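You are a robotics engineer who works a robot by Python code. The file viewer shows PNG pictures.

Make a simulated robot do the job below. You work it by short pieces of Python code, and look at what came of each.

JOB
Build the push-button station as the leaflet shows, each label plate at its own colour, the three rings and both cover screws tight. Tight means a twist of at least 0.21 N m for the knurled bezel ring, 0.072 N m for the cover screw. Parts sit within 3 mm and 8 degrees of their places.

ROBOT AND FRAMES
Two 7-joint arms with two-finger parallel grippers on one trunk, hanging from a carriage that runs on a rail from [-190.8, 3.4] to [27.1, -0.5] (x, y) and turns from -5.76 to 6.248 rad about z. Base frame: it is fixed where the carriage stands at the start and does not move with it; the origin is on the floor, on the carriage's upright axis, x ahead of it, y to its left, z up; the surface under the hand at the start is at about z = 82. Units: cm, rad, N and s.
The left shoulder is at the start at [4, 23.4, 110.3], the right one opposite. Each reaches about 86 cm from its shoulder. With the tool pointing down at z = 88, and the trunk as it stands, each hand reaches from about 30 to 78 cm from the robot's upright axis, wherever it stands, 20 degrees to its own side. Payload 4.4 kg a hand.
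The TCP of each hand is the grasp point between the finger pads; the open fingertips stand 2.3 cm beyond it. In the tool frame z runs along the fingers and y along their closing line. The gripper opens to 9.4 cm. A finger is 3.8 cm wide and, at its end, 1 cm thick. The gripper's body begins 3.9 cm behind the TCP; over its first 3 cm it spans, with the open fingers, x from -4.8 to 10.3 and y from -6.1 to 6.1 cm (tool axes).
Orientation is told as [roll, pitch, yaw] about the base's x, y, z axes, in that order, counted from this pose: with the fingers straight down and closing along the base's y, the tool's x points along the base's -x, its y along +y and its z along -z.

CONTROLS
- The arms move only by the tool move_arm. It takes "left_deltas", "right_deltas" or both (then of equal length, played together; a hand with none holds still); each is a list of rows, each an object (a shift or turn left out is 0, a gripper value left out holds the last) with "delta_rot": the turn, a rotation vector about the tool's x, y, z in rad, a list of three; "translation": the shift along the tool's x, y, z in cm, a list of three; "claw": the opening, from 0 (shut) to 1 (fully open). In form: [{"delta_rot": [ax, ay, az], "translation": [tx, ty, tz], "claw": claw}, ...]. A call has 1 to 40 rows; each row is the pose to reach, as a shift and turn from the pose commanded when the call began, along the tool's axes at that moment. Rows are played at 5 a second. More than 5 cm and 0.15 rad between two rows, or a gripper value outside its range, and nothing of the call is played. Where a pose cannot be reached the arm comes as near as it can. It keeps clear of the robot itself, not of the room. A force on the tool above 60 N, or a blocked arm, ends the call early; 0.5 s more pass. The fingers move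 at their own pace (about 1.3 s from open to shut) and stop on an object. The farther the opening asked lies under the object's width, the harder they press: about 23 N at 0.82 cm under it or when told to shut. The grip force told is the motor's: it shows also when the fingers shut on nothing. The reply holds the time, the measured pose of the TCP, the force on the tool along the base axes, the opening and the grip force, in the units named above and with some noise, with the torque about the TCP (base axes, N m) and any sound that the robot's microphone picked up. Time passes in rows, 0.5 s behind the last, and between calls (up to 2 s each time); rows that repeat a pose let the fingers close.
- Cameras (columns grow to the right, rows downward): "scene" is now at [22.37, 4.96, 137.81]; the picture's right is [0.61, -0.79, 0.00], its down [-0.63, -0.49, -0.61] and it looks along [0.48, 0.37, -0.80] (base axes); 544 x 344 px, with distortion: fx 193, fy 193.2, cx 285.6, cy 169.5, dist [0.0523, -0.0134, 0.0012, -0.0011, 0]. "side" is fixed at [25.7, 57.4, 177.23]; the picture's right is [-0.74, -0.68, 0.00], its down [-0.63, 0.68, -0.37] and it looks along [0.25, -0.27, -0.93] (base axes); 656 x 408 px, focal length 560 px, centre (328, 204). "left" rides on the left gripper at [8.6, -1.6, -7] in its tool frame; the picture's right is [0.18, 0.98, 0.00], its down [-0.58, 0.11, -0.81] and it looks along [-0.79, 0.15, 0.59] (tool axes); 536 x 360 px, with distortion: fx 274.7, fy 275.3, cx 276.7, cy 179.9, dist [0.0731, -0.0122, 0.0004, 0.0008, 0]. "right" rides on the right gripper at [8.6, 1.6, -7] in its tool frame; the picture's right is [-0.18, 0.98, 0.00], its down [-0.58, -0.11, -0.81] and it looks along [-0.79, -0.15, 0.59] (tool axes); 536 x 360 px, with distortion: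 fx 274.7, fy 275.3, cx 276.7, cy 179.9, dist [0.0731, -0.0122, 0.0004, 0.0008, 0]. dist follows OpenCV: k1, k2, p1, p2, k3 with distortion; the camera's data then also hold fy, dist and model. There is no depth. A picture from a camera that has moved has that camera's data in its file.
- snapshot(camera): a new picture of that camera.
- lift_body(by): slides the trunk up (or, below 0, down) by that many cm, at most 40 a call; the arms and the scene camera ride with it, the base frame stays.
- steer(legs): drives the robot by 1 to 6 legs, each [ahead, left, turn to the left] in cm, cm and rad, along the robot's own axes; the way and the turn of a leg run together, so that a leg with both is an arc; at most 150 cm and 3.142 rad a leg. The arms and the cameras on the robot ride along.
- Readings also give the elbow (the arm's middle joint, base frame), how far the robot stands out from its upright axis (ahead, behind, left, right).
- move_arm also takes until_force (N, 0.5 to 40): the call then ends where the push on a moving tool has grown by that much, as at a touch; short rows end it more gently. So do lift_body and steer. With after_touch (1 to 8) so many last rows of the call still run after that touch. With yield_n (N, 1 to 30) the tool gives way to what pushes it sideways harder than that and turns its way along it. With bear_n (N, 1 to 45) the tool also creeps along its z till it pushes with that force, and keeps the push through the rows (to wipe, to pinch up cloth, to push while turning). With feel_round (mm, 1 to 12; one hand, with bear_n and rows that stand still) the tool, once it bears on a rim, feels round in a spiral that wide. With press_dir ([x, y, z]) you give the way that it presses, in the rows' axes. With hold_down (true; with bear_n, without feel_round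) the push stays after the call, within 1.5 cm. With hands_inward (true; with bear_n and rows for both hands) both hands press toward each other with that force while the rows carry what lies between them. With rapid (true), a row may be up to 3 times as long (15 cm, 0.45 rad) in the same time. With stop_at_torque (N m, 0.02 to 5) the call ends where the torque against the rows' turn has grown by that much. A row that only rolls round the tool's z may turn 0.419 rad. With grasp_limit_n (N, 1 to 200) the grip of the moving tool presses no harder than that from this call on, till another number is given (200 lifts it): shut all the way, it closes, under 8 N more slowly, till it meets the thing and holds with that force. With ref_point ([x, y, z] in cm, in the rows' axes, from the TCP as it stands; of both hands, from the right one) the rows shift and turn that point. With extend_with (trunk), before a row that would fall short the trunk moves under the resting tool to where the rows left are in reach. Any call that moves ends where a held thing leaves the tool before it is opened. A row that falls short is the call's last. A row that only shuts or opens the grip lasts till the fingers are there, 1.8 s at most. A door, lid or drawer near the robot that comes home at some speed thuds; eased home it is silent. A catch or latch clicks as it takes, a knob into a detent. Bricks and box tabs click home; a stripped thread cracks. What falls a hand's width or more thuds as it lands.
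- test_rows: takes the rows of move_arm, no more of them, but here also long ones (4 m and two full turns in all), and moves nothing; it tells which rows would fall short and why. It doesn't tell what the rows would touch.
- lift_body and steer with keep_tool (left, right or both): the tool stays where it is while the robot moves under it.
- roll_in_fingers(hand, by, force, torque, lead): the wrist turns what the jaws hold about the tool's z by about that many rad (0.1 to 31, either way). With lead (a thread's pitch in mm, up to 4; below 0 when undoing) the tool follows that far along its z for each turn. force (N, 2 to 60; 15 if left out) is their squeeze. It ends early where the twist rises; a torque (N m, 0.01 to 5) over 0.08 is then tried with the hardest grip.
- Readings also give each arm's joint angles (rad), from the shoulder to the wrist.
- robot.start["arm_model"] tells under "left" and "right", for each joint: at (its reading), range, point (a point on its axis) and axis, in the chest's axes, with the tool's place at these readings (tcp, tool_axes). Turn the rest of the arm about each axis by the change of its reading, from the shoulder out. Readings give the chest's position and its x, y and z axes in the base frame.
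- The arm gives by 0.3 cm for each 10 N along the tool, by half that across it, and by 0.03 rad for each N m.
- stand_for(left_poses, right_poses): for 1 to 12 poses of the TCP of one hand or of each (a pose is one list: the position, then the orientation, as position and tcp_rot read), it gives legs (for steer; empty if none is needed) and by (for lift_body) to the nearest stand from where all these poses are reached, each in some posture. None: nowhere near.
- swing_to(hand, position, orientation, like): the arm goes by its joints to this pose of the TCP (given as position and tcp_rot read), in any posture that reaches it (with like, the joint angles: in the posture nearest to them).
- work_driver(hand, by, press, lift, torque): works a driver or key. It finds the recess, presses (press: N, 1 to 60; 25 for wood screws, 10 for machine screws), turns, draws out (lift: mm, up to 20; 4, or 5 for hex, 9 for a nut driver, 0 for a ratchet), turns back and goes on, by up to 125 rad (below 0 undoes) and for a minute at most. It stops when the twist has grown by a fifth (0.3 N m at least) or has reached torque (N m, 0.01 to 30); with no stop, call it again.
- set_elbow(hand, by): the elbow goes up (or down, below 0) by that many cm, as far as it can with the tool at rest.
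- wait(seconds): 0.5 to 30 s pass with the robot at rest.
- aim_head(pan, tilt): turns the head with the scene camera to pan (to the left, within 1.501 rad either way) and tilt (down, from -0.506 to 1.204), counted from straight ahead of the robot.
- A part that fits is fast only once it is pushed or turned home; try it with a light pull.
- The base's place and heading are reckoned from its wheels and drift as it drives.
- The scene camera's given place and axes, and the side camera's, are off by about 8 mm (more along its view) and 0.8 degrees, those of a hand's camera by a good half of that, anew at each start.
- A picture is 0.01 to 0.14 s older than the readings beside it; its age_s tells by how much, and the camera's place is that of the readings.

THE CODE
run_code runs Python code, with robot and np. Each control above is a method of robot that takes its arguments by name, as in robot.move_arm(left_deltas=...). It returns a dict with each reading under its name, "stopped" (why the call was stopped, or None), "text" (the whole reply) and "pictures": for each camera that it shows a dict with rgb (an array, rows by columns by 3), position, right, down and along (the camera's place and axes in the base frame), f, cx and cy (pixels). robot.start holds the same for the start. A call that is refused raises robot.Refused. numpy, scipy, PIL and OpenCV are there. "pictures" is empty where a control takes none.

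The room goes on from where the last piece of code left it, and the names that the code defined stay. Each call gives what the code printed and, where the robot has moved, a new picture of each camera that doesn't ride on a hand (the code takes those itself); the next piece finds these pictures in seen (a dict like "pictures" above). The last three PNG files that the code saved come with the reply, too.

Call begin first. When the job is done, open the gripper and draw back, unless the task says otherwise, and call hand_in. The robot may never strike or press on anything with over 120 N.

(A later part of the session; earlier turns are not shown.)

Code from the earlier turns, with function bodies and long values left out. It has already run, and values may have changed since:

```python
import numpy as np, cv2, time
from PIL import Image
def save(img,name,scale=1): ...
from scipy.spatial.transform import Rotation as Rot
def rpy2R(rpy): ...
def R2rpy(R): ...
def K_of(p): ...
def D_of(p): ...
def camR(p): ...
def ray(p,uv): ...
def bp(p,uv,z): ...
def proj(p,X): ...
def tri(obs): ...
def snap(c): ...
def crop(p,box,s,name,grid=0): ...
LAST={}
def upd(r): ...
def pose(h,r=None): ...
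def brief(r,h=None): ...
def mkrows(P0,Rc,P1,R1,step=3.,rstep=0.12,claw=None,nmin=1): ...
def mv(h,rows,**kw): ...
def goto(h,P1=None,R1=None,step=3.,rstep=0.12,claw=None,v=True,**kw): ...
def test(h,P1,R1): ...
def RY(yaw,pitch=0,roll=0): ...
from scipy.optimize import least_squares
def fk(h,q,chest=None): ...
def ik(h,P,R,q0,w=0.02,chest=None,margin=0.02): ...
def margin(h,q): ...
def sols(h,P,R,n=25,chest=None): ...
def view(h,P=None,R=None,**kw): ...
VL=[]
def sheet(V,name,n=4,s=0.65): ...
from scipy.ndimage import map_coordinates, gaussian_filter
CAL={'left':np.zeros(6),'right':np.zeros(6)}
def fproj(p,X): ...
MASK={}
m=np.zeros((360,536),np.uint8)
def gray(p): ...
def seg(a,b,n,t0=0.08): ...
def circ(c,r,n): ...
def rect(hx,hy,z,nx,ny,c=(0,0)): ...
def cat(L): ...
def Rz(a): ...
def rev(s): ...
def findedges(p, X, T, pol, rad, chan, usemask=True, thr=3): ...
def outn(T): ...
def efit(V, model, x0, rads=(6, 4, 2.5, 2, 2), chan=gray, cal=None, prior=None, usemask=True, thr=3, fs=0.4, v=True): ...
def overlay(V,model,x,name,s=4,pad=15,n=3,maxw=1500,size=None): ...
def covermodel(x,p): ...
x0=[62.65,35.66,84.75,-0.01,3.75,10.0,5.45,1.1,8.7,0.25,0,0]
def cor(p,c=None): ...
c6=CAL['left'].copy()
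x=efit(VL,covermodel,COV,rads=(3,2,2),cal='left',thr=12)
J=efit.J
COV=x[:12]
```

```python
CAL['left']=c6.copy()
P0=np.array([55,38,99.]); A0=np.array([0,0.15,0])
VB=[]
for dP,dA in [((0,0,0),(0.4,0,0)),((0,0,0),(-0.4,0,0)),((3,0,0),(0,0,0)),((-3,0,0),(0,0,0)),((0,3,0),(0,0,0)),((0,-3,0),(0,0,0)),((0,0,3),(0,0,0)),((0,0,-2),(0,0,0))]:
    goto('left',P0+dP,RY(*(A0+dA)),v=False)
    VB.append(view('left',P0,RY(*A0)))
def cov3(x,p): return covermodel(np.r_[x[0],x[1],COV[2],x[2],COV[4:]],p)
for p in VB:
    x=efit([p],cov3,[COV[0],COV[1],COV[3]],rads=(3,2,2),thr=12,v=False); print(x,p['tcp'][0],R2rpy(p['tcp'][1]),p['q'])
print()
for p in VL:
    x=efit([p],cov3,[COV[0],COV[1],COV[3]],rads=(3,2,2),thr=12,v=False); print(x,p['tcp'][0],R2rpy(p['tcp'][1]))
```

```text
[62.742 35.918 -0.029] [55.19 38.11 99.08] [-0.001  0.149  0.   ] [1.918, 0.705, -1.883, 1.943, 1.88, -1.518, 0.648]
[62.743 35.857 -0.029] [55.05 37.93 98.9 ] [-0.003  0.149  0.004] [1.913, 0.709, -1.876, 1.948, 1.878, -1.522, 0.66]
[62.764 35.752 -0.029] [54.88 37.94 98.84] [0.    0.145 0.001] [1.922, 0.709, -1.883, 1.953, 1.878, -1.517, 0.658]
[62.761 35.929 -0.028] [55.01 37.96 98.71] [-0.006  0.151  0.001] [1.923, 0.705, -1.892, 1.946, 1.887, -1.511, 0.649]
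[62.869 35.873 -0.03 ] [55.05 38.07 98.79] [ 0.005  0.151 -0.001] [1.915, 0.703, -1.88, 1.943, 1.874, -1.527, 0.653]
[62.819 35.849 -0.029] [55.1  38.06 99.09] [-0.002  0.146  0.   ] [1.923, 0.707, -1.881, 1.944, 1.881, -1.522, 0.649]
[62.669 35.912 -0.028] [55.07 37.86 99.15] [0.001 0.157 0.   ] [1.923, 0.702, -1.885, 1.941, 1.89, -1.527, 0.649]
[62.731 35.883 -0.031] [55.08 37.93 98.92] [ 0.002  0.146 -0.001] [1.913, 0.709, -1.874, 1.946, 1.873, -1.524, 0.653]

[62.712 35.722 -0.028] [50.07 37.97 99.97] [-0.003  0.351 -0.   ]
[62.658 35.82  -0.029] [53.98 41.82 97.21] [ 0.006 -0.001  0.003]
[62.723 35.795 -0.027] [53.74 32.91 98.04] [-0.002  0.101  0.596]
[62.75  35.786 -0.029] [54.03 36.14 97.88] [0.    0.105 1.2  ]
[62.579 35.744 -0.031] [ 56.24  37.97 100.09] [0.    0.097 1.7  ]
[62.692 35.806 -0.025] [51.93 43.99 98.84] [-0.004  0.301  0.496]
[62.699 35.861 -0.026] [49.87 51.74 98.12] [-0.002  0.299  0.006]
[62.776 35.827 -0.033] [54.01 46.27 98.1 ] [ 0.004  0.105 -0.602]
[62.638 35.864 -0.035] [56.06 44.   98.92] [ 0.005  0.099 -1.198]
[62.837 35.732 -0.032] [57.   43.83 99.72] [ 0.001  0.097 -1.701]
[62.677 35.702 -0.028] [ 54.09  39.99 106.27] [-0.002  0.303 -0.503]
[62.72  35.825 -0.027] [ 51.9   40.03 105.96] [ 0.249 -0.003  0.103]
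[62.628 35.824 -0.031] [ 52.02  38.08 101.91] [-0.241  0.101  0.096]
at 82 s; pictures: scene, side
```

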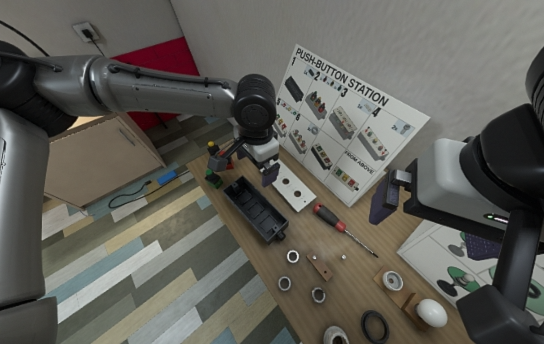

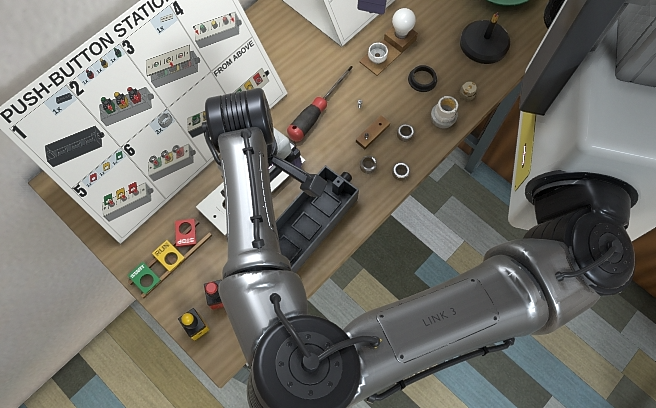

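```python
CMD={h:pose(h) for h in ('left','right')}
def sync(h): CMD[h]=pose(h)
def mv(h,rows,**kw):
    r=upd(robot.move_arm(**{h+'_deltas':rows},**kw))
    P0,Rc=CMD[h]; P=P0+Rc@np.array(rows[-1].get('translation',[0,0,0]),float); R=Rc@Rot.from_rotvec(rows[-1].get('delta_rot',[0,0,0])).as_matrix()
    Pm,Rm=pose(h); special=any(k in kw for k in ('bear_n','yield_n','feel_round','ref_point'))
    if r['stopped'] or special or np.linalg.norm(Pm-P)>0.8 or 'out of reach' in r['text']: sync(h)
    else:
        a=0.15 if np.linalg.norm(r[h+'_wrist_force'])<3 else 0
        CMD[h]=(P+a*(Pm-P),Rot.from_rotvec(a*Rot.from_matrix(Rm@R.T).as_rotvec()).as_matrix()@R)
    return r
def brief(r,h=None):
    for hh in ([h] if h else ['left','right']):
        print(hh,r[hh+'_position'],r[hh+'_tcp_rot'],'F',r[hh+'_wrist_force'],'T',r[hh+'_ft_torque'],'w',r[hh+'_gripper_width'],'g',r[hh+'_grasp_force'])
    extra=[l for l in r['text'].split('\n') if not l.startswith(('t:','left_','right_','trunk travel','robot x','stands out','chest','head pan','stops so far','left joints allow','right joints allow')) and l!=r['stopped']]
    if r['stopped'] or extra: print('  stopped:',r['stopped'],'|',extra)
def odd(r): return r['stopped'] or any(k in r['text'] for k in ('out of reach','leant','sound','heard'))
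def goto(h,P1=None,R1=None,step=3.,rstep=0.12,claw=None,v=True,nmin=1,**kw):
    P0,Rc=CMD[h]
    P1=P0 if P1 is None else np.array(P1,float); R1=Rc if R1 is None else R1
    rows=mkrows(P0,Rc,P1,R1,step,rstep,claw,nmin)
    while len(rows)>40:
        r=mv(h,rows[:40],**kw)
        if odd(r): brief(r,h); return r
        P0,Rc=CMD[h]; rows=mkrows(P0,Rc,P1,R1,step,rstep,claw)
    r=mv(h,rows,**kw)
    if v or odd(r): brief(r,h)
    return r
def view(h,P=None,R=None,**kw):
    if P is not None or R is not None: goto(h,P,R,v=False,**kw)
    r=upd(robot.wait(seconds=0.5)); p=snap(h); p['tcp']=pose(h); p['w']=r[h+'_gripper_width']; p['h']=h; p['q']=r[h+'_joint angles']
    return p
VC=[]
for P,a in [([48,36,96],(0,0.3,0)),([49,30,97],(1.0,0.2,0)),([51,42,97],(-1.3,0.2,0)),([50,55,97],(-1.0,0.3,0)),([47,55,96],(0,0.3,0)),([48,50,97],(0.9,0.3,0)),([51,52,97],(1.6,0.3,0))]:
    VC.append(view('left',P,RY(*a)))
sheet(VC,'a.png',2,1.3)
```

```text
at 101 s; pictures: scene, side, a.png
```

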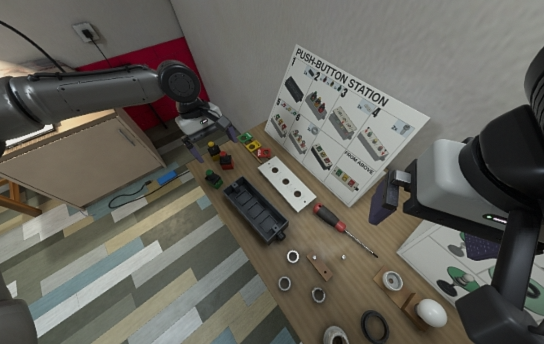

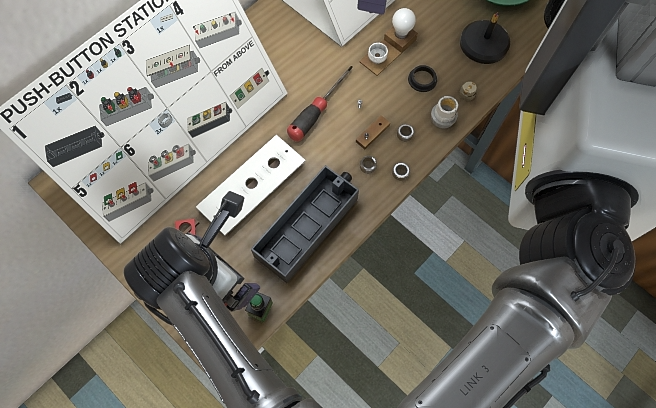

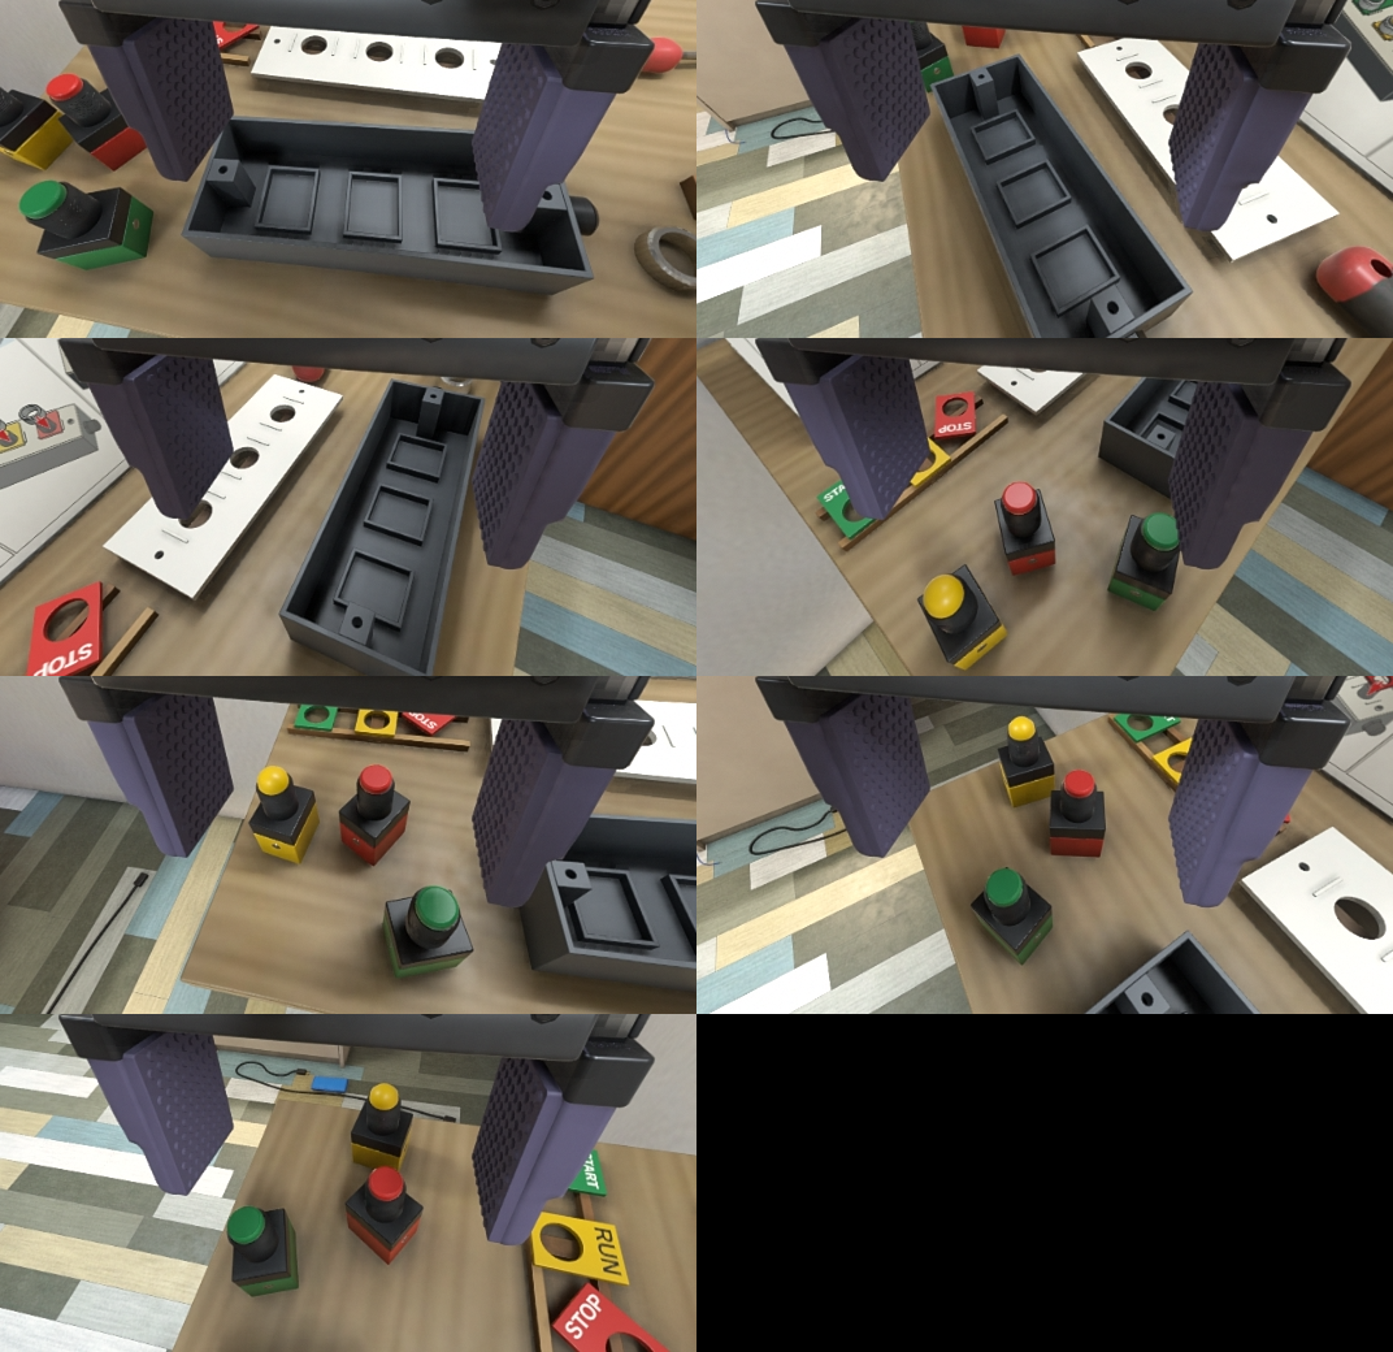

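```python
def sp(V,X,Y,n=2,s=1.3):
    i=int(X//(536*s))+n*int(Y//(260*s)); u=535-((X%(536*s)+.5)/s-.5); v=259-((Y%(260*s)+.5)/s-.5)
    return cor(V[i]),(u,v)
def T(V,*pts,n=2,s=1.3):
    X,res=tri([sp(V,a,b,n,s) for a,b in pts]); return X,round(float(np.abs(res).max()),1)
print('hole+y',T(VC,(222,170),(981,77),(357,622),(571,874),(1147,999)))
print('hole-y',T(VC,(549,196),(1113,308),(432,396)))
print('corner -x+y',T(VC,(182,234),(932,79)))
print('corner -x-y',T(VC,(593,278),(484,397)))
print('corner +x-y',T(VC,(1192,292),(392,381)))
print('pocket mid outer',T(VC,(347,173),(1044,162),(380,484)) ,T(VC,(403,240),(1018,224),(424,545)))
print('pocket mid outer',T(VC,(401,176),(1071,199),(380,484)),T(VC,(347,173),(1044,162),(364,529)),T(VC,(344,234),(1000,184),(424,545)),T(VC,(403,240),(1018,224),(433,496)))
print('green cap',T(VC,(42,198),(1160,529),(437,905),(1004,886),(245,1223)))
print('red cap',T(VC,(64,87),(1020,496),(375,777),(1079,782),(386,1183)))
print('yel cap',T(VC,(943,594),(272,780),(1021,729),(384,1097)))
print('red bottom corners',T(VC,(1011,574),(342,840)),T(VC,(1054,569),(373,864),(1050,855)),T(VC,(1104,855),(390,1261)))
```

```text
hole+y (array([49.609, 43.794, 86.616]), 1.7)
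hole-y (array([50.7  , 26.015, 86.652]), 2.9)
corner -x+y (array([45.961, 44.46 , 87.171]), 3.2)
corner -x-y (array([47.035, 24.616, 86.521]), 0.2)
corner +x-y (array([54.44 , 25.283, 86.456]), 1.7)
pocket mid outer (array([51.235, 35.753, 85.803]), 11.5) (array([48.497, 33.979, 79.958]), 15.3)
pocket mid outer (array([52.272, 33.273, 83.117]), 0.6) (array([52.031, 36.982, 82.691]), 1.7) (array([48.058, 36.523, 82.855]), 2.4) (array([48.248, 32.961, 83.425]), 1.6)
green cap (array([46.005, 50.852, 89.209]), 2.2)
red cap (array([52.602, 54.154, 89.163]), 1.9)
yel cap (array([51.805, 60.025, 89.068]), 2.5)
red bottom corners (array([52.12 , 56.36 , 81.761]), 1.1) (array([50.352, 54.052, 81.773]), 1.8) (array([53.34 , 51.871, 82.807]), 2.4)
at 101 s; pictures: none, as the robot has not moved
```

```python
def visible_in_box(Xl,cl,hx,hy):
    # local pts below rim (z<0): ray to the camera must pass the opening
    t=(0-Xl[:,2])/(cl[2]-Xl[:,2]); Q=Xl+t[:,None]*(cl-Xl)
    return (np.abs(Q[:,0])<hx-0.15)&(np.abs(Q[:,1])<hy-0.15)
def boxmodel(x,p):
    cx,cy,z,yaw,hx,hy,wt,sp_,rs,pz,phx,phy,pw,pit=x
    R=Rz(yaw); c=np.array([cx,cy,z]); cl=R.T@(p['position']-c)
    Xo,To=rect(hx,hy,0,10,24); vo=np.ones(len(Xo),bool)
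    Xi,Ti=rev(rect(hx-wt,hy-wt,0,10,24)); vi=np.abs(Xi[:,0])>1.2
    Xh,Th=cat([rev(circ([0,k*sp_,0],rs,10)) for k in (-1,1)])
    Xp,Tp=cat([rev(rect(phx,phy,pz,8,8,(0,k*pit))) for k in (-1,0,1)]+[rect(phx+pw,phy+pw,pz,8,8,(0,k*pit)) for k in (-1,0,1)])
    vp=visible_in_box(Xp,cl,hx-wt,hy-wt)&(((cl-Xp)*outn(Tp)).sum(1)>0)
    X=np.vstack([Xo,Xi,Xh,Xp]);Tt=np.vstack([To,Ti,Th,Tp])
    pol=np.r_[np.where(((cl-Xo)*outn(To)).sum(1)>0,1,0),np.ones(len(Xi)+len(Xh)+len(Xp))]
    return X@R.T+c,Tt@R.T,pol,np.r_[vo,vi,np.ones(len(Xh),bool),vp]
VBox=[VC[0],VC[1],VC[2],VL[0],VL[3],VL[4],VL[8],VL[9],VL[5]]
BOX=efit(VBox,boxmodel,[50.15,34.9,86.6,0.06,3.78,10.0,0.3,8.9,0.25,-3.6,1.8,1.55,0.2,5.6],rads=(3,2.5,2,1.5,1.5),thr=6); print(BOX)
overlay(VBox[:4],boxmodel,BOX,'a.png',n=2,maxw=1400)
```

```text
n [165, 187, 189, 183, 96, 52, 106, 205, 66] med [0.2, 0.44, 0.38, 0.21, 0.7, 0.1, 1.01, 0.49, 0.92]
[50.145 34.911 86.78   0.057  3.749  9.934  0.256  8.878  0.236 -3.551  1.893  1.594  0.15   5.598]
at 101 s; pictures: a.png
```

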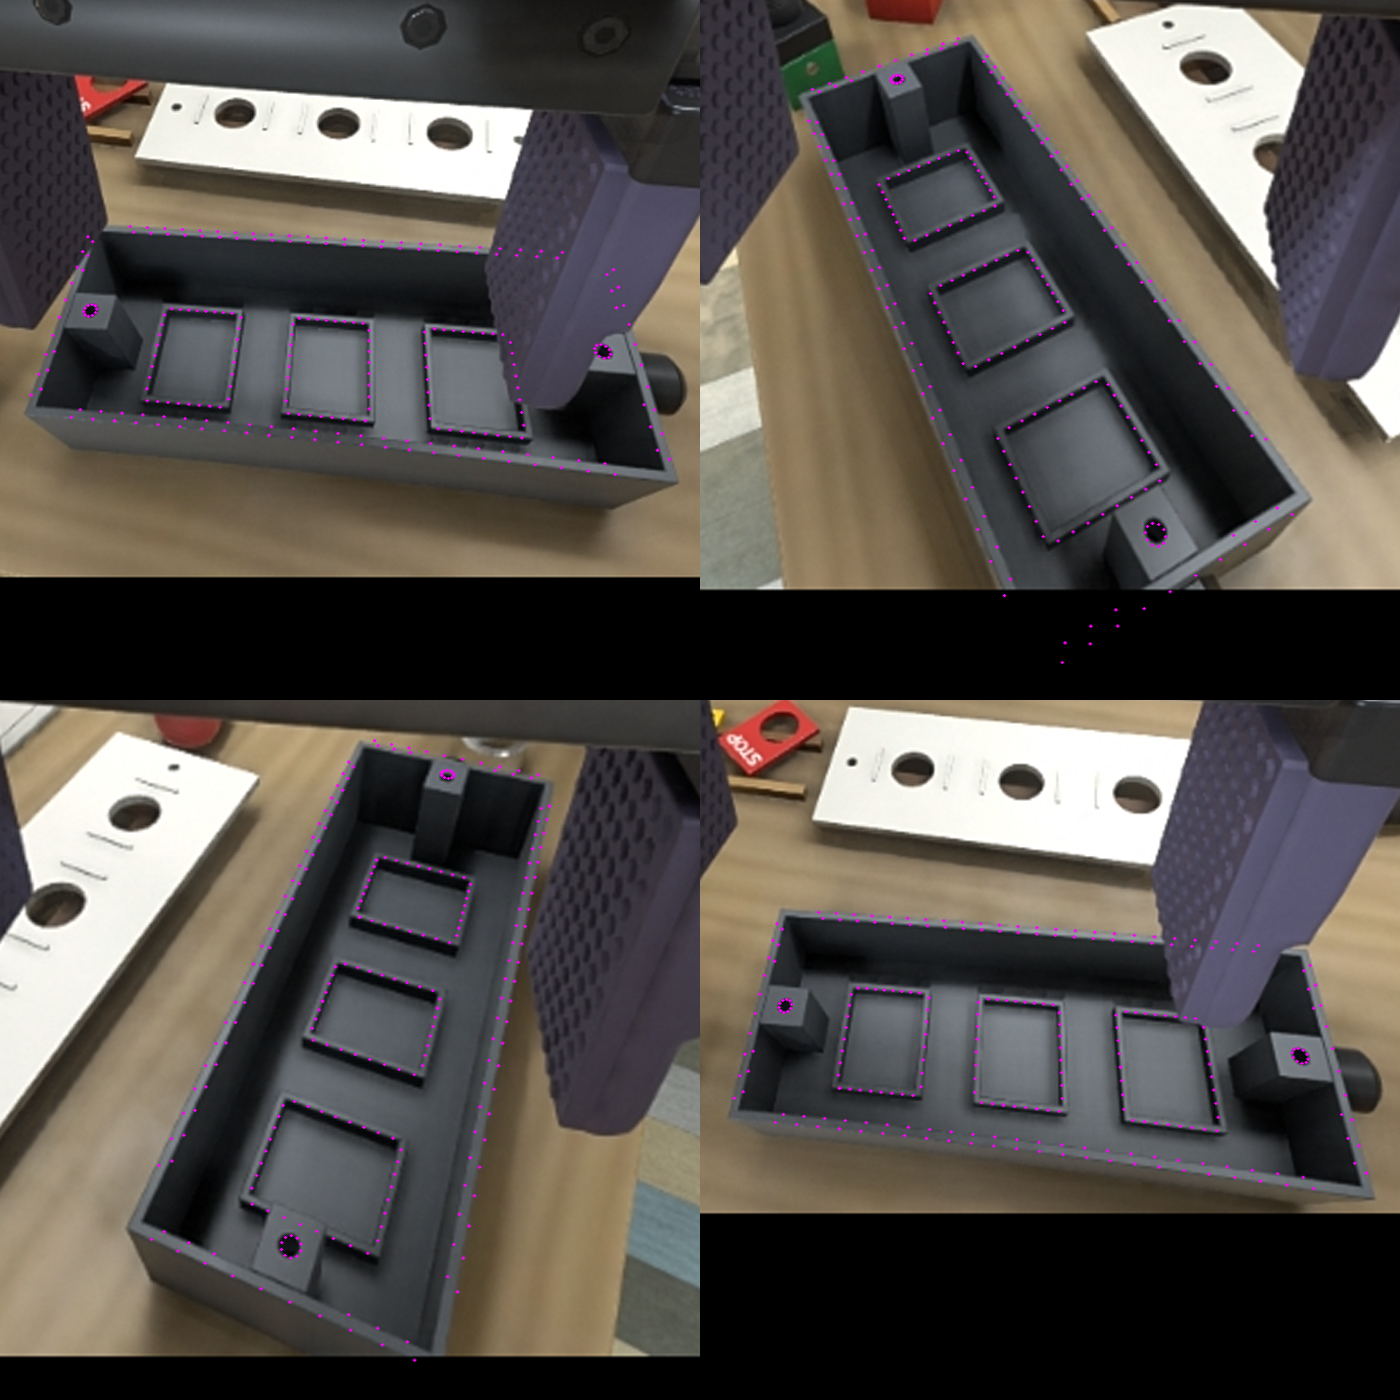

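```python
def findedges(p,X,T,pol,rad,chan,usemask=True,thr=3):
    uv=fproj(p,X); t=fproj(p,X+0.01*T)-uv; t/=np.linalg.norm(t,axis=1,keepdims=True)+1e-9
    n=np.c_[-t[:,1],t[:,0]]
    s=np.arange(-rad-1,rad+1.01,0.25)
    chs=[chan] if chan.ndim==2 else [chan[...,k] for k in range(chan.shape[2])]
    G=[]
    for ch in chs:
        prof=0
        for o in (-1,0,1):
            pts=uv[:,None,:]+s[None,:,None]*n[:,None,:]+o*0.8*t[:,None,:]
            prof=prof+map_coordinates(ch,[pts[...,1],pts[...,0]],order=1,mode='nearest')/3
        G.append(-(prof[:,4:]-prof[:,:-4]))
    G=np.array(G); ss=s[2:-2]
    pol=np.broadcast_to(pol,(len(X),))[:,None]
    g=np.where(pol==0,np.sqrt((G**2).mean(0)),G.mean(0)*pol)
    i=np.argmax(g*(1-0.3*(ss/(rad+.5))**2),1); gm=g[np.arange(len(X)),i]
    w=np.clip(g-0.5*gm[:,None],0,None)*(np.abs(ss[None]-ss[i][:,None])<=1.3)
    d=(w*ss).sum(1)/(w.sum(1)+1e-9)
    H,W=chan.shape[:2]; zc=((X-p['position'])@p['along'])
    ok=(uv[:,0]>3)&(uv[:,0]<W-4)&(uv[:,1]>3)&(uv[:,1]<H-4)&(gm>thr)&(zc>1)&(np.abs(d)<rad)
    e=uv+d[:,None]*n
    mk=p.get('mask',MASK.get(p.get('h')) if usemask else None)
    if mk is not None:
        for z in (uv,e):
            ok&=mk[np.clip(z[:,1].round().astype(int),0,H-1),np.clip(z[:,0].round().astype(int),0,W-1)]==0
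    return e,n,ok,gm
def rgbc(p): return p['rgb'].astype(float)
_gf=gaussian_filter
def gaussian_filter(a,s): return _gf(a,(s,s,0) if a.ndim==3 else s)
def btnlocal(d,cl):
    hx,hy,h1,h2,h3,rc=d
    L=[];V=[]
    for z,kind in ((0,'near'),(h1,'near'),(h2,'far')):
        X,Tt=rect(hx,hy,z,8,8); f=((cl-X)*outn(Tt)).sum(1)
        L.append((X,Tt)); V.append(f>1.5 if kind=='near' else f<0)
    for sx in (-1,1):
        for sy in (-1,1):
            L.append(seg([sx*hx,sy*hy,0],[sx*hx,sy*hy,h2],10)); a=(cl[0]*sx>hx); b=(cl[1]*sy>hy); V.append(np.full(10,a!=b))
    X,Tt=circ([0,0,h3],rc,24); L.append((X,Tt)); V.append(((cl-X)*outn(Tt)).sum(1)<0)
    X,Tt=cat(L); vis=np.concatenate(V)
    # hidden by the neck
    k=len(X)-24
    for zz in np.linspace(h2+.2,h3,6):
        t=(zz-X[:k,2])/(cl[2]-X[:k,2]); Q=X[:k]+t[:,None]*(cl-X[:k]); vis[:k]&=np.hypot(Q[:,0],Q[:,1])>1.25
    return X,Tt,vis
def btnmodel(x,p):
    R=Rz(x[3]); c=np.array(x[:3]); X,Tt,vis=btnlocal(x[4:10],R.T@(p['position']-c))
    return X@R.T+c,Tt@R.T,0,vis
VBt=[VC[0],VC[3],VC[4],VC[5],VC[6],VL[6]]
BT={}
for k,c,ya in [('g',(46.0,50.85),[0,0.3,-0.3,1.57,1.3,1.9]),('r',(52.6,54.15),[-.7,.87]),('y',(51.8,60.0),[-.5,1.07])]:
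    best=None
    for y in ya:
        x=efit(VBt,btnmodel,[*c,82,y,1.8,1.5,3.0,4.6,7.2,0.9],rads=(7,5,3,2,2),chan=rgbc,thr=8,prior=[1,1,.2,1,.05,.05,.3,.2,.3,.1],v=False)
        sc=sum(((np.abs(((fproj(p,btnmodel(x,p)[0])-e)*n).sum(1))<0.8)&ok).sum() for p,(e,n,ok) in zip(efit.cams,efit.obs))
        print(k,y,x,sc)
        if best is None or sc>best[0]: best=(sc,x)
    BT[k]=best[1]
for k in 'gry': overlay(VBt,btnmodel,BT[k],k+'.png',n=6,pad=8)
save(np.vstack([np.array(Image.open(k+'.png')) for k in 'gry']),'a.png')
import os
for k in 'gry': os.remove(k+'.png')
```

```text
g 0 [45.996 50.847 82.083  0.335  1.421  1.797  2.926  4.173  7.173  0.918] 193
g 0.3 [45.996 50.847 82.082  0.335  1.421  1.797  2.927  4.173  7.18   0.914] 194
g -0.3 [45.958 50.865 81.944  0.033  1.769  1.514  3.041  4.58   7.141  1.018] 80
g 1.57 [45.996 50.847 82.084  1.906  1.797  1.422  2.928  4.174  7.171  0.918] 193
g 1.3 [45.887 50.827 82.     1.357  1.652  1.163  2.821  6.521  7.222  0.952] 82
g 1.9 [45.996 50.847 82.084  1.906  1.797  1.422  2.927  4.169  7.178  0.914] 194
r -0.7 [52.59  54.175 82.096 -0.573  1.746  1.476  2.879  4.136  7.204  0.84 ] 266
r 0.87 [52.589 54.177 82.09   0.998  1.475  1.744  2.883  4.401  7.206  0.843] 267
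y -0.5 [51.8   60.009 82.029 -0.204  1.705  1.423  2.891  4.564  7.275  0.885] 254
y 1.07 [51.8   60.01  82.026  1.367  1.421  1.703  2.891  4.571  7.278  0.885] 252
at 101 s; pictures: a.png
```

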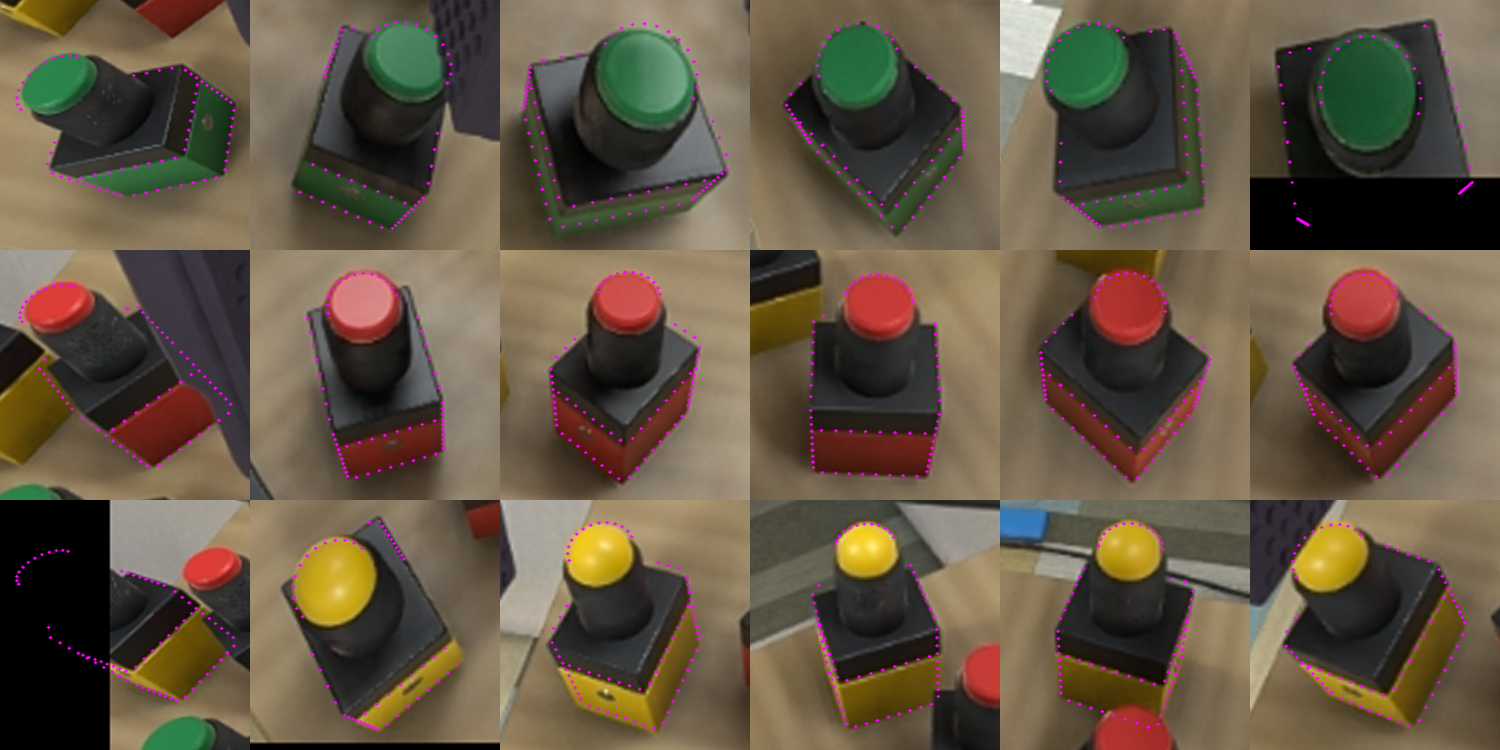

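```python
def grip(h,w,n=1,**kw):
    r=mv(h,[{'claw':float(np.clip(w/9.4,0,1))}]*n,**kw); return r
def toolpts(p,Xt):
    P,R=p['tcp']; return np.array(Xt,float)@R.T+P
goto('left',[46,51,98],RY(0.335))
VF=[view('left')]
for w in (4,0):
    r=grip('left',w); brief(r,'left'); VF.append(view('left'))
def draw(p,X,box,s,name=None,lines=None,grid=True):
    pc=cor(p); x0,y0,x1,y1=box
    M=np.array([[-s,0,s*x1],[0,-s,s*y1]],float) if p.get('h') else np.array([[s,0,-s*x0],[0,s,-s*y0]],float)
    im=cv2.warpAffine(p['rgb'],M,(int((x1-x0)*s),int((y1-y0)*s)),flags=cv2.INTER_CUBIC)
    if X is not None and len(X):
        for q in fproj(pc,np.array(X,float).reshape(-1,3))@M[:,:2].T+M[:,2]:
            if np.abs(q).max()<5000: cv2.circle(im,(int(q[0]*8),int(q[1]*8)),9,(255,0,255),-1,cv2.LINE_AA,3)
    if grid:
        g=10 if s>=6 else 20
        for u in range((int(x0)//g+1)*g,int(x1),g):
            X_=int(M[0,0]*u+M[0,2]); cv2.line(im,(X_,0),(X_,7),(255,255,0),1); cv2.putText(im,str(u),(X_-12,19),0,0.38,(255,255,0),1)
        for v_ in range((int(y0)//g+1)*g,int(y1),g):
            Y_=int(M[1,1]*v_+M[1,2]); cv2.line(im,(0,Y_),(7,Y_),(255,255,0),1); cv2.putText(im,str(v_),(9,Y_+4),0,0.38,(255,255,0),1)
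    if name: save(im,name)
    return im
def fingerpts(w):
    L=[]
    for sy in (-1,1):
        L+= [seg([-1.9,sy*w/2,2.3],[1.9,sy*w/2,2.3],11,0)[0],seg([1.9,sy*w/2,-3],[1.9,sy*w/2,2.3],12,0)[0],seg([-1.9,sy*w/2,-3],[-1.9,sy*w/2,2.3],12,0)[0]]
    return np.vstack(L+[[[0,0,0]]])
a=draw(VF[0],toolpts(VF[0],fingerpts(VF[0]['w'])),(80,60,480,260),3.4)
b=np.hstack([draw(p,toolpts(p,fingerpts(p['w'])),(180,60,380,260),3.4) for p in VF[1:]])
save(np.vstack([a,b]),'a.png')
```

```text
left [45.92, 51.15, 98.02] [-0.002, -0.002, 0.339] F [0.9, 0.2, 0.2] T [-0.01, 0.0, -0.02] w 9.39 g 0.1
left [45.95, 51.1, 98.0] [-0.002, 0.0, 0.341] F [-0.5, 0.1, 0.6] T [0.02, 0.02, -0.01] w 3.97 g 0.0
left [45.95, 51.1, 98.0] [-0.002, 0.0, 0.341] F [0.0, 0.0, -0.2] T [0.02, -0.03, -0.02] w 0.0 g 18.5
at 107 s; pictures: scene, side, a.png
```

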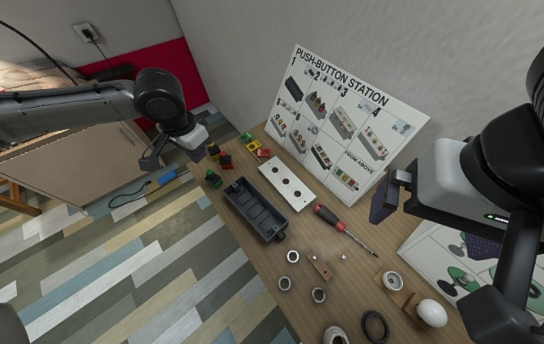

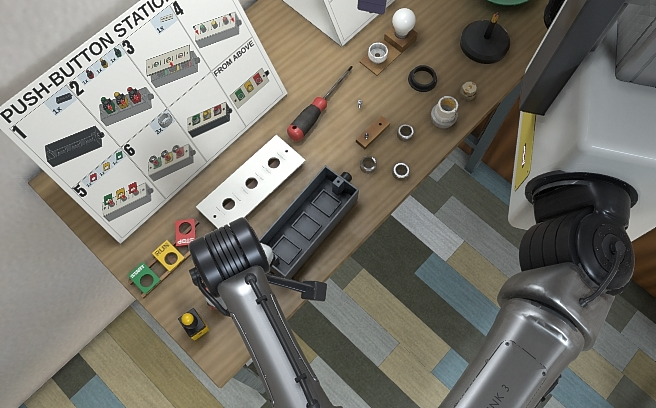

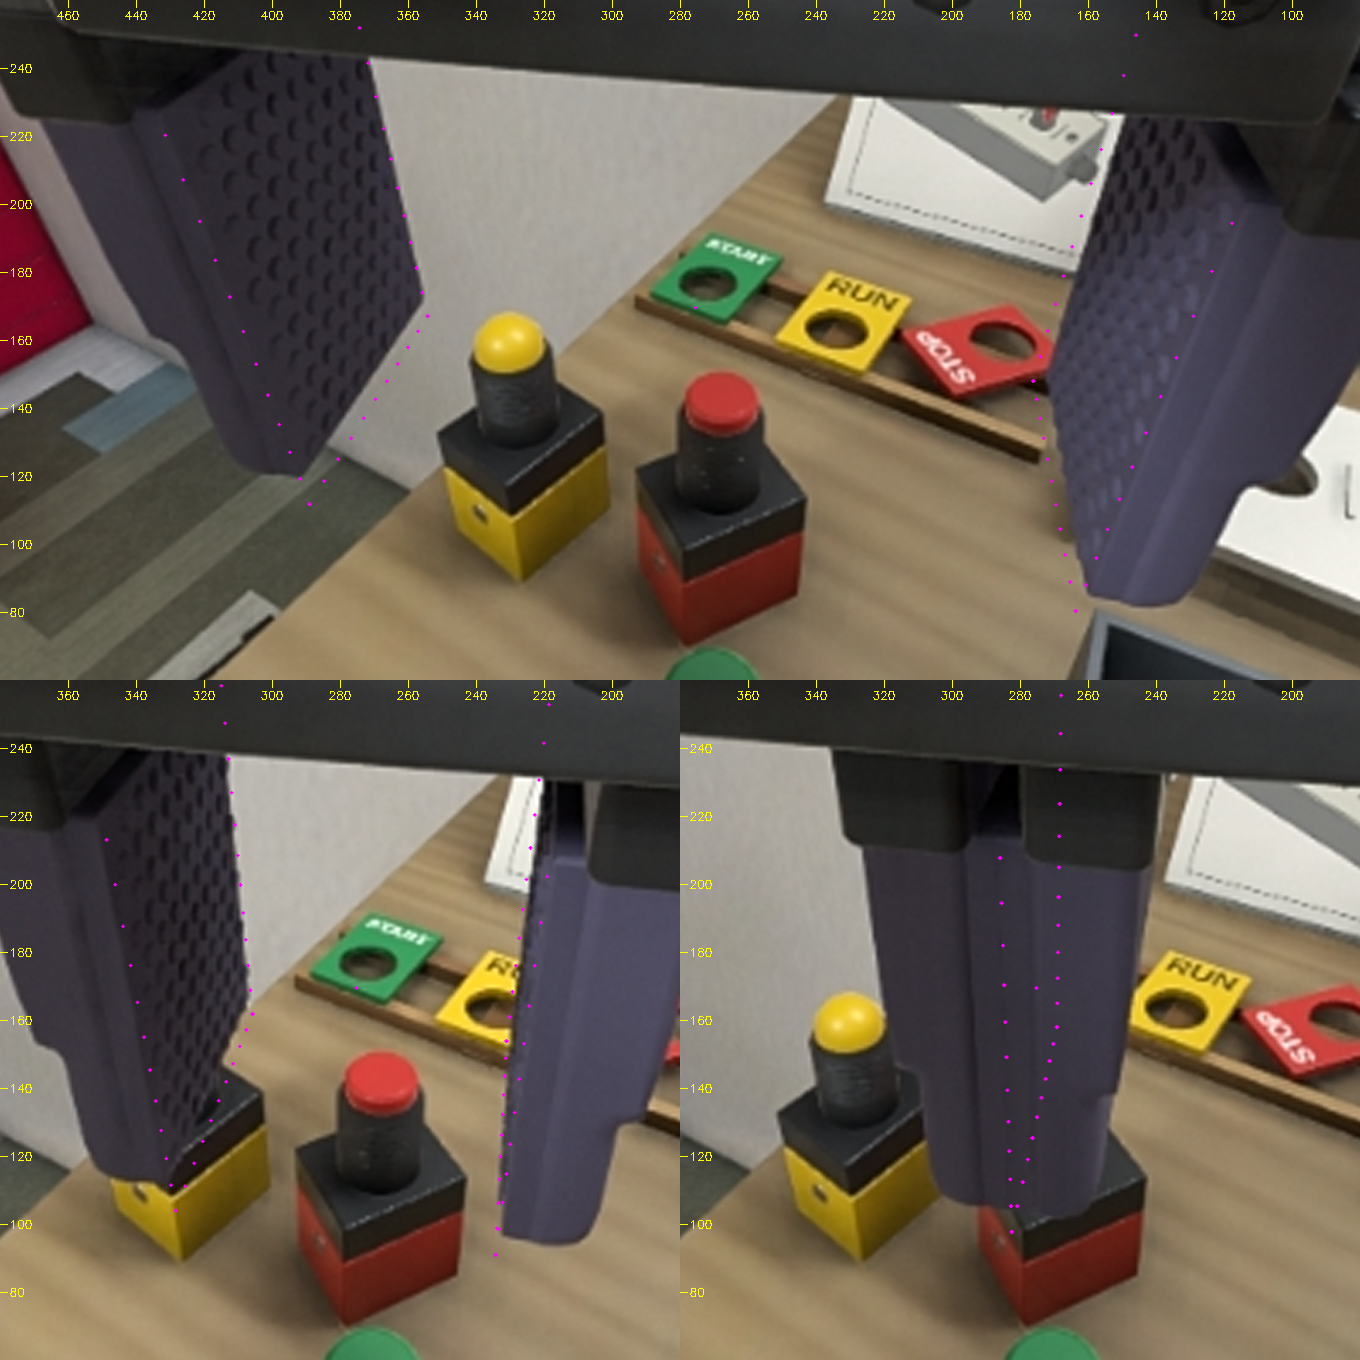

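```python
def camtool(p):
    pc=cor(p); P,R=p['tcp']; q=dict(pc); q['position']=R.T@(pc['position']-P)
    for k in ('right','down','along'): q[k]=R.T@pc[k]
    return q
ct=[camtool(p) for p in VF]; print(ct[0]['position'],ct[0]['along'],ct[0]['right'])
def solve(obs):
    def f(x): return np.concatenate([fproj(ct[i],np.array([x[0],x[1]+sy*(VF[i]['w']/2+x[3]),x[2]]))-uv for i,sy,uv in obs]+[[x[3]*10]])
    s=least_squares(f,[0,0,2,0]); return s.x,s.fun.round(1)
print('far',solve([(0,1,(356,172)),(1,1,(306.5,165)),(0,-1,(171.5,150))]))
print('near',solve([(0,1,(390.5,120.5)),(1,1,(329.5,111.5)),(0,-1,(159,85)),(1,-1,(232,96)),(2,1,(281,104))]))
```

```text
[ 8.88  -1.516 -7.315] [-0.787  0.138  0.601] [ 0.167  0.986 -0.008]
far (array([-1.674, -0.087,  1.871,  0.021]), array([ 0.3, -1.4, -0.2,  0.3, -0.1,  1.1,  0.2]))
near (array([ 1.953, -0.063,  1.813, -0.001]), array([ 0.7, -2.3, -0.7, -1.1, -0.2,  1.6, -0.2,  1.3,  0.5,  0.2, -0. ]))
at 107 s; pictures: none, as the robot has not moved
```

```python
goto('right',[58,0,118],RY(0.5),step=2); print(LAST['right_elbow'],LAST['stands out'])
grip('left',9.4)
VS=[]
for P,a in [([52,24,97],(-0.6,0.2,0)),([52,19,95],(-1.3,0.25,0)),([54,17,95],(0,0.25,0)),([56,16,95],(0.9,0.2,0))]:
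    VS.append(view('left',P,RY(*a))); print(LAST['left_joint angles'],LAST['left_elbow'])
sheet(VS,'a.png',2,1.3)
```

```text
right [57.7, -0.14, 118.04] [0.001, -0.001, 0.502] F [-0.2, 0.3, 1.0] T [-0.02, -0.07, 0.01] w 9.37 g 0.1
[71.98, -28.53, 126.25] [49.9, 9.4, 64.2, 55.3]
[1.895, 0.429, -1.84, 2.157, 1.854, -1.473, 0.529] [38.74, 49.62, 121.19]
[1.861, 0.248, -1.826, 2.197, 1.717, -1.515, 0.073] [43.99, 44.73, 119.83]
[1.868, 0.246, -1.857, 2.037, 1.979, -1.353, 1.141] [43.88, 45.08, 120.39]
[1.937, 0.26, -1.936, 2.037, 1.99, -1.098, 1.963] [42.61, 45.17, 122.51]
at 121 s; pictures: scene, side, a.png
```

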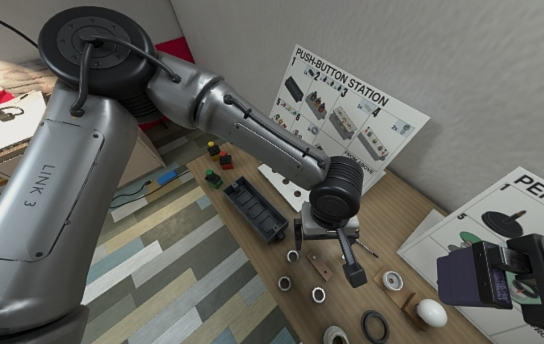

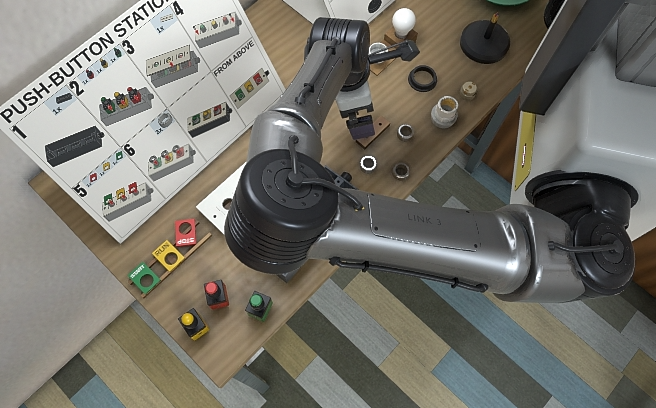

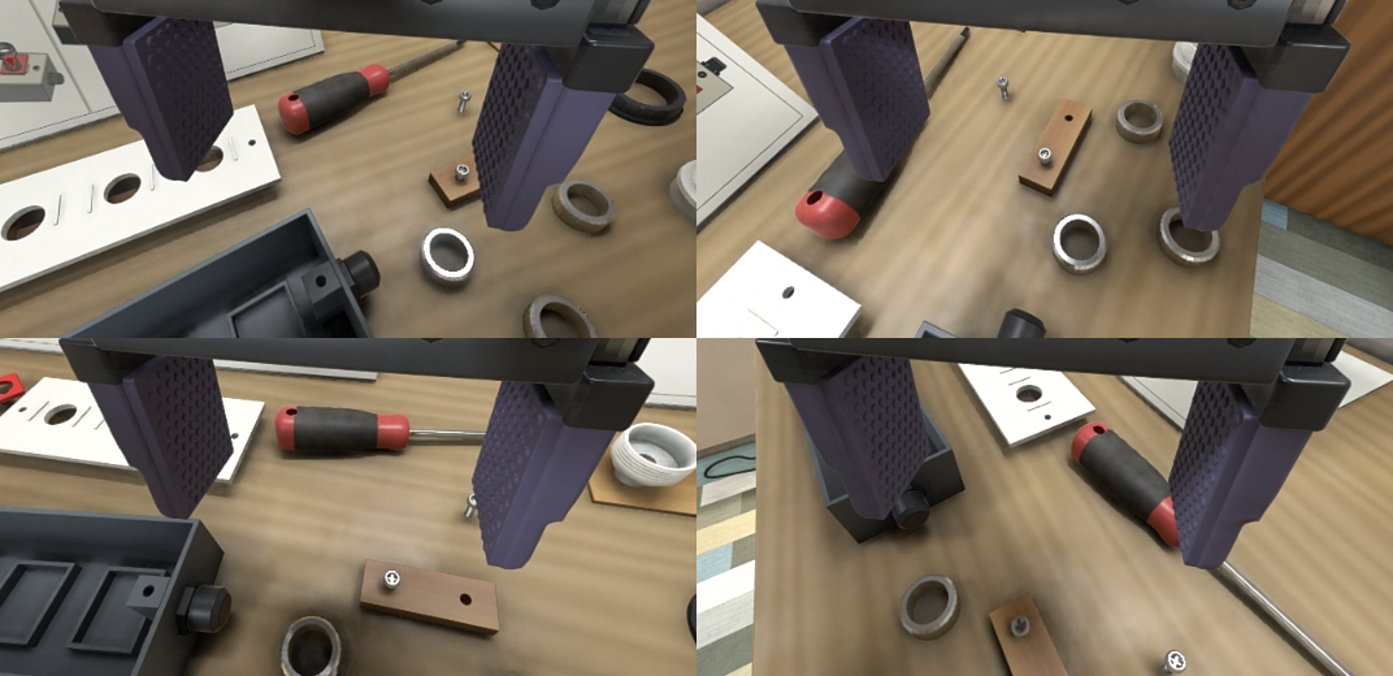

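```python
def down(h,d,F=3,step=0.15,**kw):
    P0,Rc=CMD[h]; return goto(h,P0+[0,0,-d],step=step,until_force=F,**kw)
goto('left',[57.5,21,93],RY(0),claw=0.05)
goto('left',[57.5,21,85.2],RY(0),step=2)
r=down('left',1.8,3,0.08)
r=upd(robot.wait(seconds=0.6)); brief(r,'left')
goto('left',[57.5,21,96],RY(0),step=2)
```

```text
left [57.47, 20.9, 93.03] [-0.002, 0.001, -0.005] F [-0.2, 0.1, 0.2] T [0.0, 0.0, -0.01] w 0.42 g 0.0
left [57.36, 21.01, 85.19] [-0.002, 0.001, -0.001] F [0.1, -0.3, 0.3] T [-0.03, -0.02, 0.04] w 0.42 g 0.1
left [57.53, 21.05, 84.23] [-0.002, 0.001, -0.003] F [-0.7, 0.3, 0.0] T [0.0, 0.0, -0.01] w 0.42 g 0.0
  stopped: stopped in row 15 (left hand): the force on the tool changed by as much as was asked; the commanded pose now lies on the row's line, as far along as the tool got | []
left [57.53, 21.05, 84.23] [-0.002, 0.001, -0.003] F [0.0, -1.1, -1.3] T [0.0, -0.02, 0.01] w 0.42 g 0.1
left [57.41, 21.08, 96.12] [-0.002, 0.001, -0.003] F [-0.8, 0.8, 0.2] T [0.02, -0.01, -0.01] w 0.42 g 0.0
at 130 s; pictures: scene, side
```

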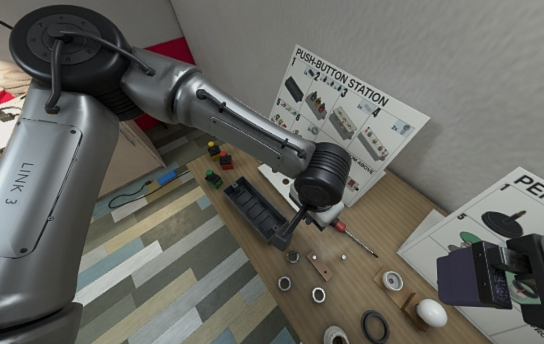

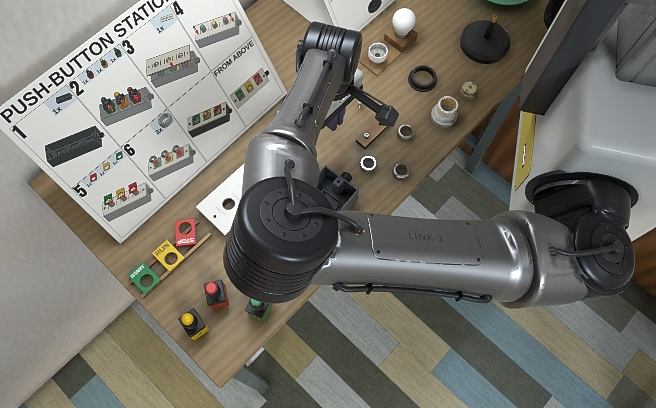

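```python
TIP=2.23
BD=[1.75,1.45,2.89,4.17,7.18,0.88]
def mkmask(p):
    # gripper mask for any opening, from the finger geometry
    q=camtool(p); m=np.zeros((360,536),np.uint8); w=p['w']/2
    for sy in (-1,1):
        for (y0,y1,z0,z1,hx) in [(-0.08,1.08,-0.2,2.2,1.95),(-0.08,1.4,-3,0.3,1.95),(0.1,1.8,-4,-2.3,2.3)]:
            C=np.array([[a*hx,sy*(w+b),c] for a in (-1,1) for b in (y0,y1) for c in (z0,z1)])
            cv2.fillConvexPoly(m,cv2.convexHull(fproj(q,C).astype(np.int32)),1)
    if p['h']=='left': cv2.fillPoly(m,[np.array([(0,219),(536,256),(536,360),(0,360)])],1)
    else: cv2.fillPoly(m,[np.array([(0,268),(536,228),(536,360),(0,360)])],1)
    return cv2.dilate(m,np.ones((5,5),np.uint8))
def view(h,P=None,R=None,**kw):
    if P is not None or R is not None: goto(h,P,R,v=False,**kw)
    r=upd(robot.wait(seconds=0.5)); p=snap(h); p['tcp']=pose(h); p['w']=r[h+'_gripper_width']; p['h']=h; p['q']=r[h+'_joint angles']
    p['mask']=mkmask(p)
    return p
def btn3(x,p): return btnmodel(np.r_[x[0],x[1],82.05,x[2],BD],p)
def btn6(x,p):
    R=Rot.from_euler('xyz',[x[4],x[5],x[3]]).as_matrix(); c=np.array(x[:3]); X,Tt,vis=btnlocal(BD,R.T@(p['position']-c))
    return X@R.T+c,Tt@R.T,0,vis
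def fine(h,P,R=None,tol=0.04,n=3,v=True,**kw):
    # closed loop on the measured pose
    P=np.array(P,float); R=CMD[h][1] if R is None else R
    for i in range(n):
        Pm,Rm=pose(h); e=P-Pm; er=Rot.from_matrix(R@Rm.T).as_rotvec()
        if np.linalg.norm(e)<tol and np.linalg.norm(er)<0.006: break
        goto(h,CMD[h][0]+e,Rot.from_rotvec(er).as_matrix()@CMD[h][1],v=False,**kw)
    if v: brief(LAST,h)
def pickbtn(k,c,yaw):
    goto('left',[c[0],c[1],97],RY(yaw),claw=4.4/9.4,v=False)
    p=view('left',[c[0],c[1],93],RY(yaw))
    x=efit([p],btn3,[c[0],c[1],yaw],rads=(5,3,2,2),chan=rgbc,thr=8); print('seen',x,'before',c,yaw)
    overlay([p],btn3,x,'a.png',n=1,maxw=600,pad=30)
    return x
xg=pickbtn('g',BT['g'][:2],-1.236)
```

```text
n [36] med [0.14]
seen [46.112 50.67  -1.267] before [45.996 50.847] -1.236
at 134 s; pictures: scene, side, a.png
```

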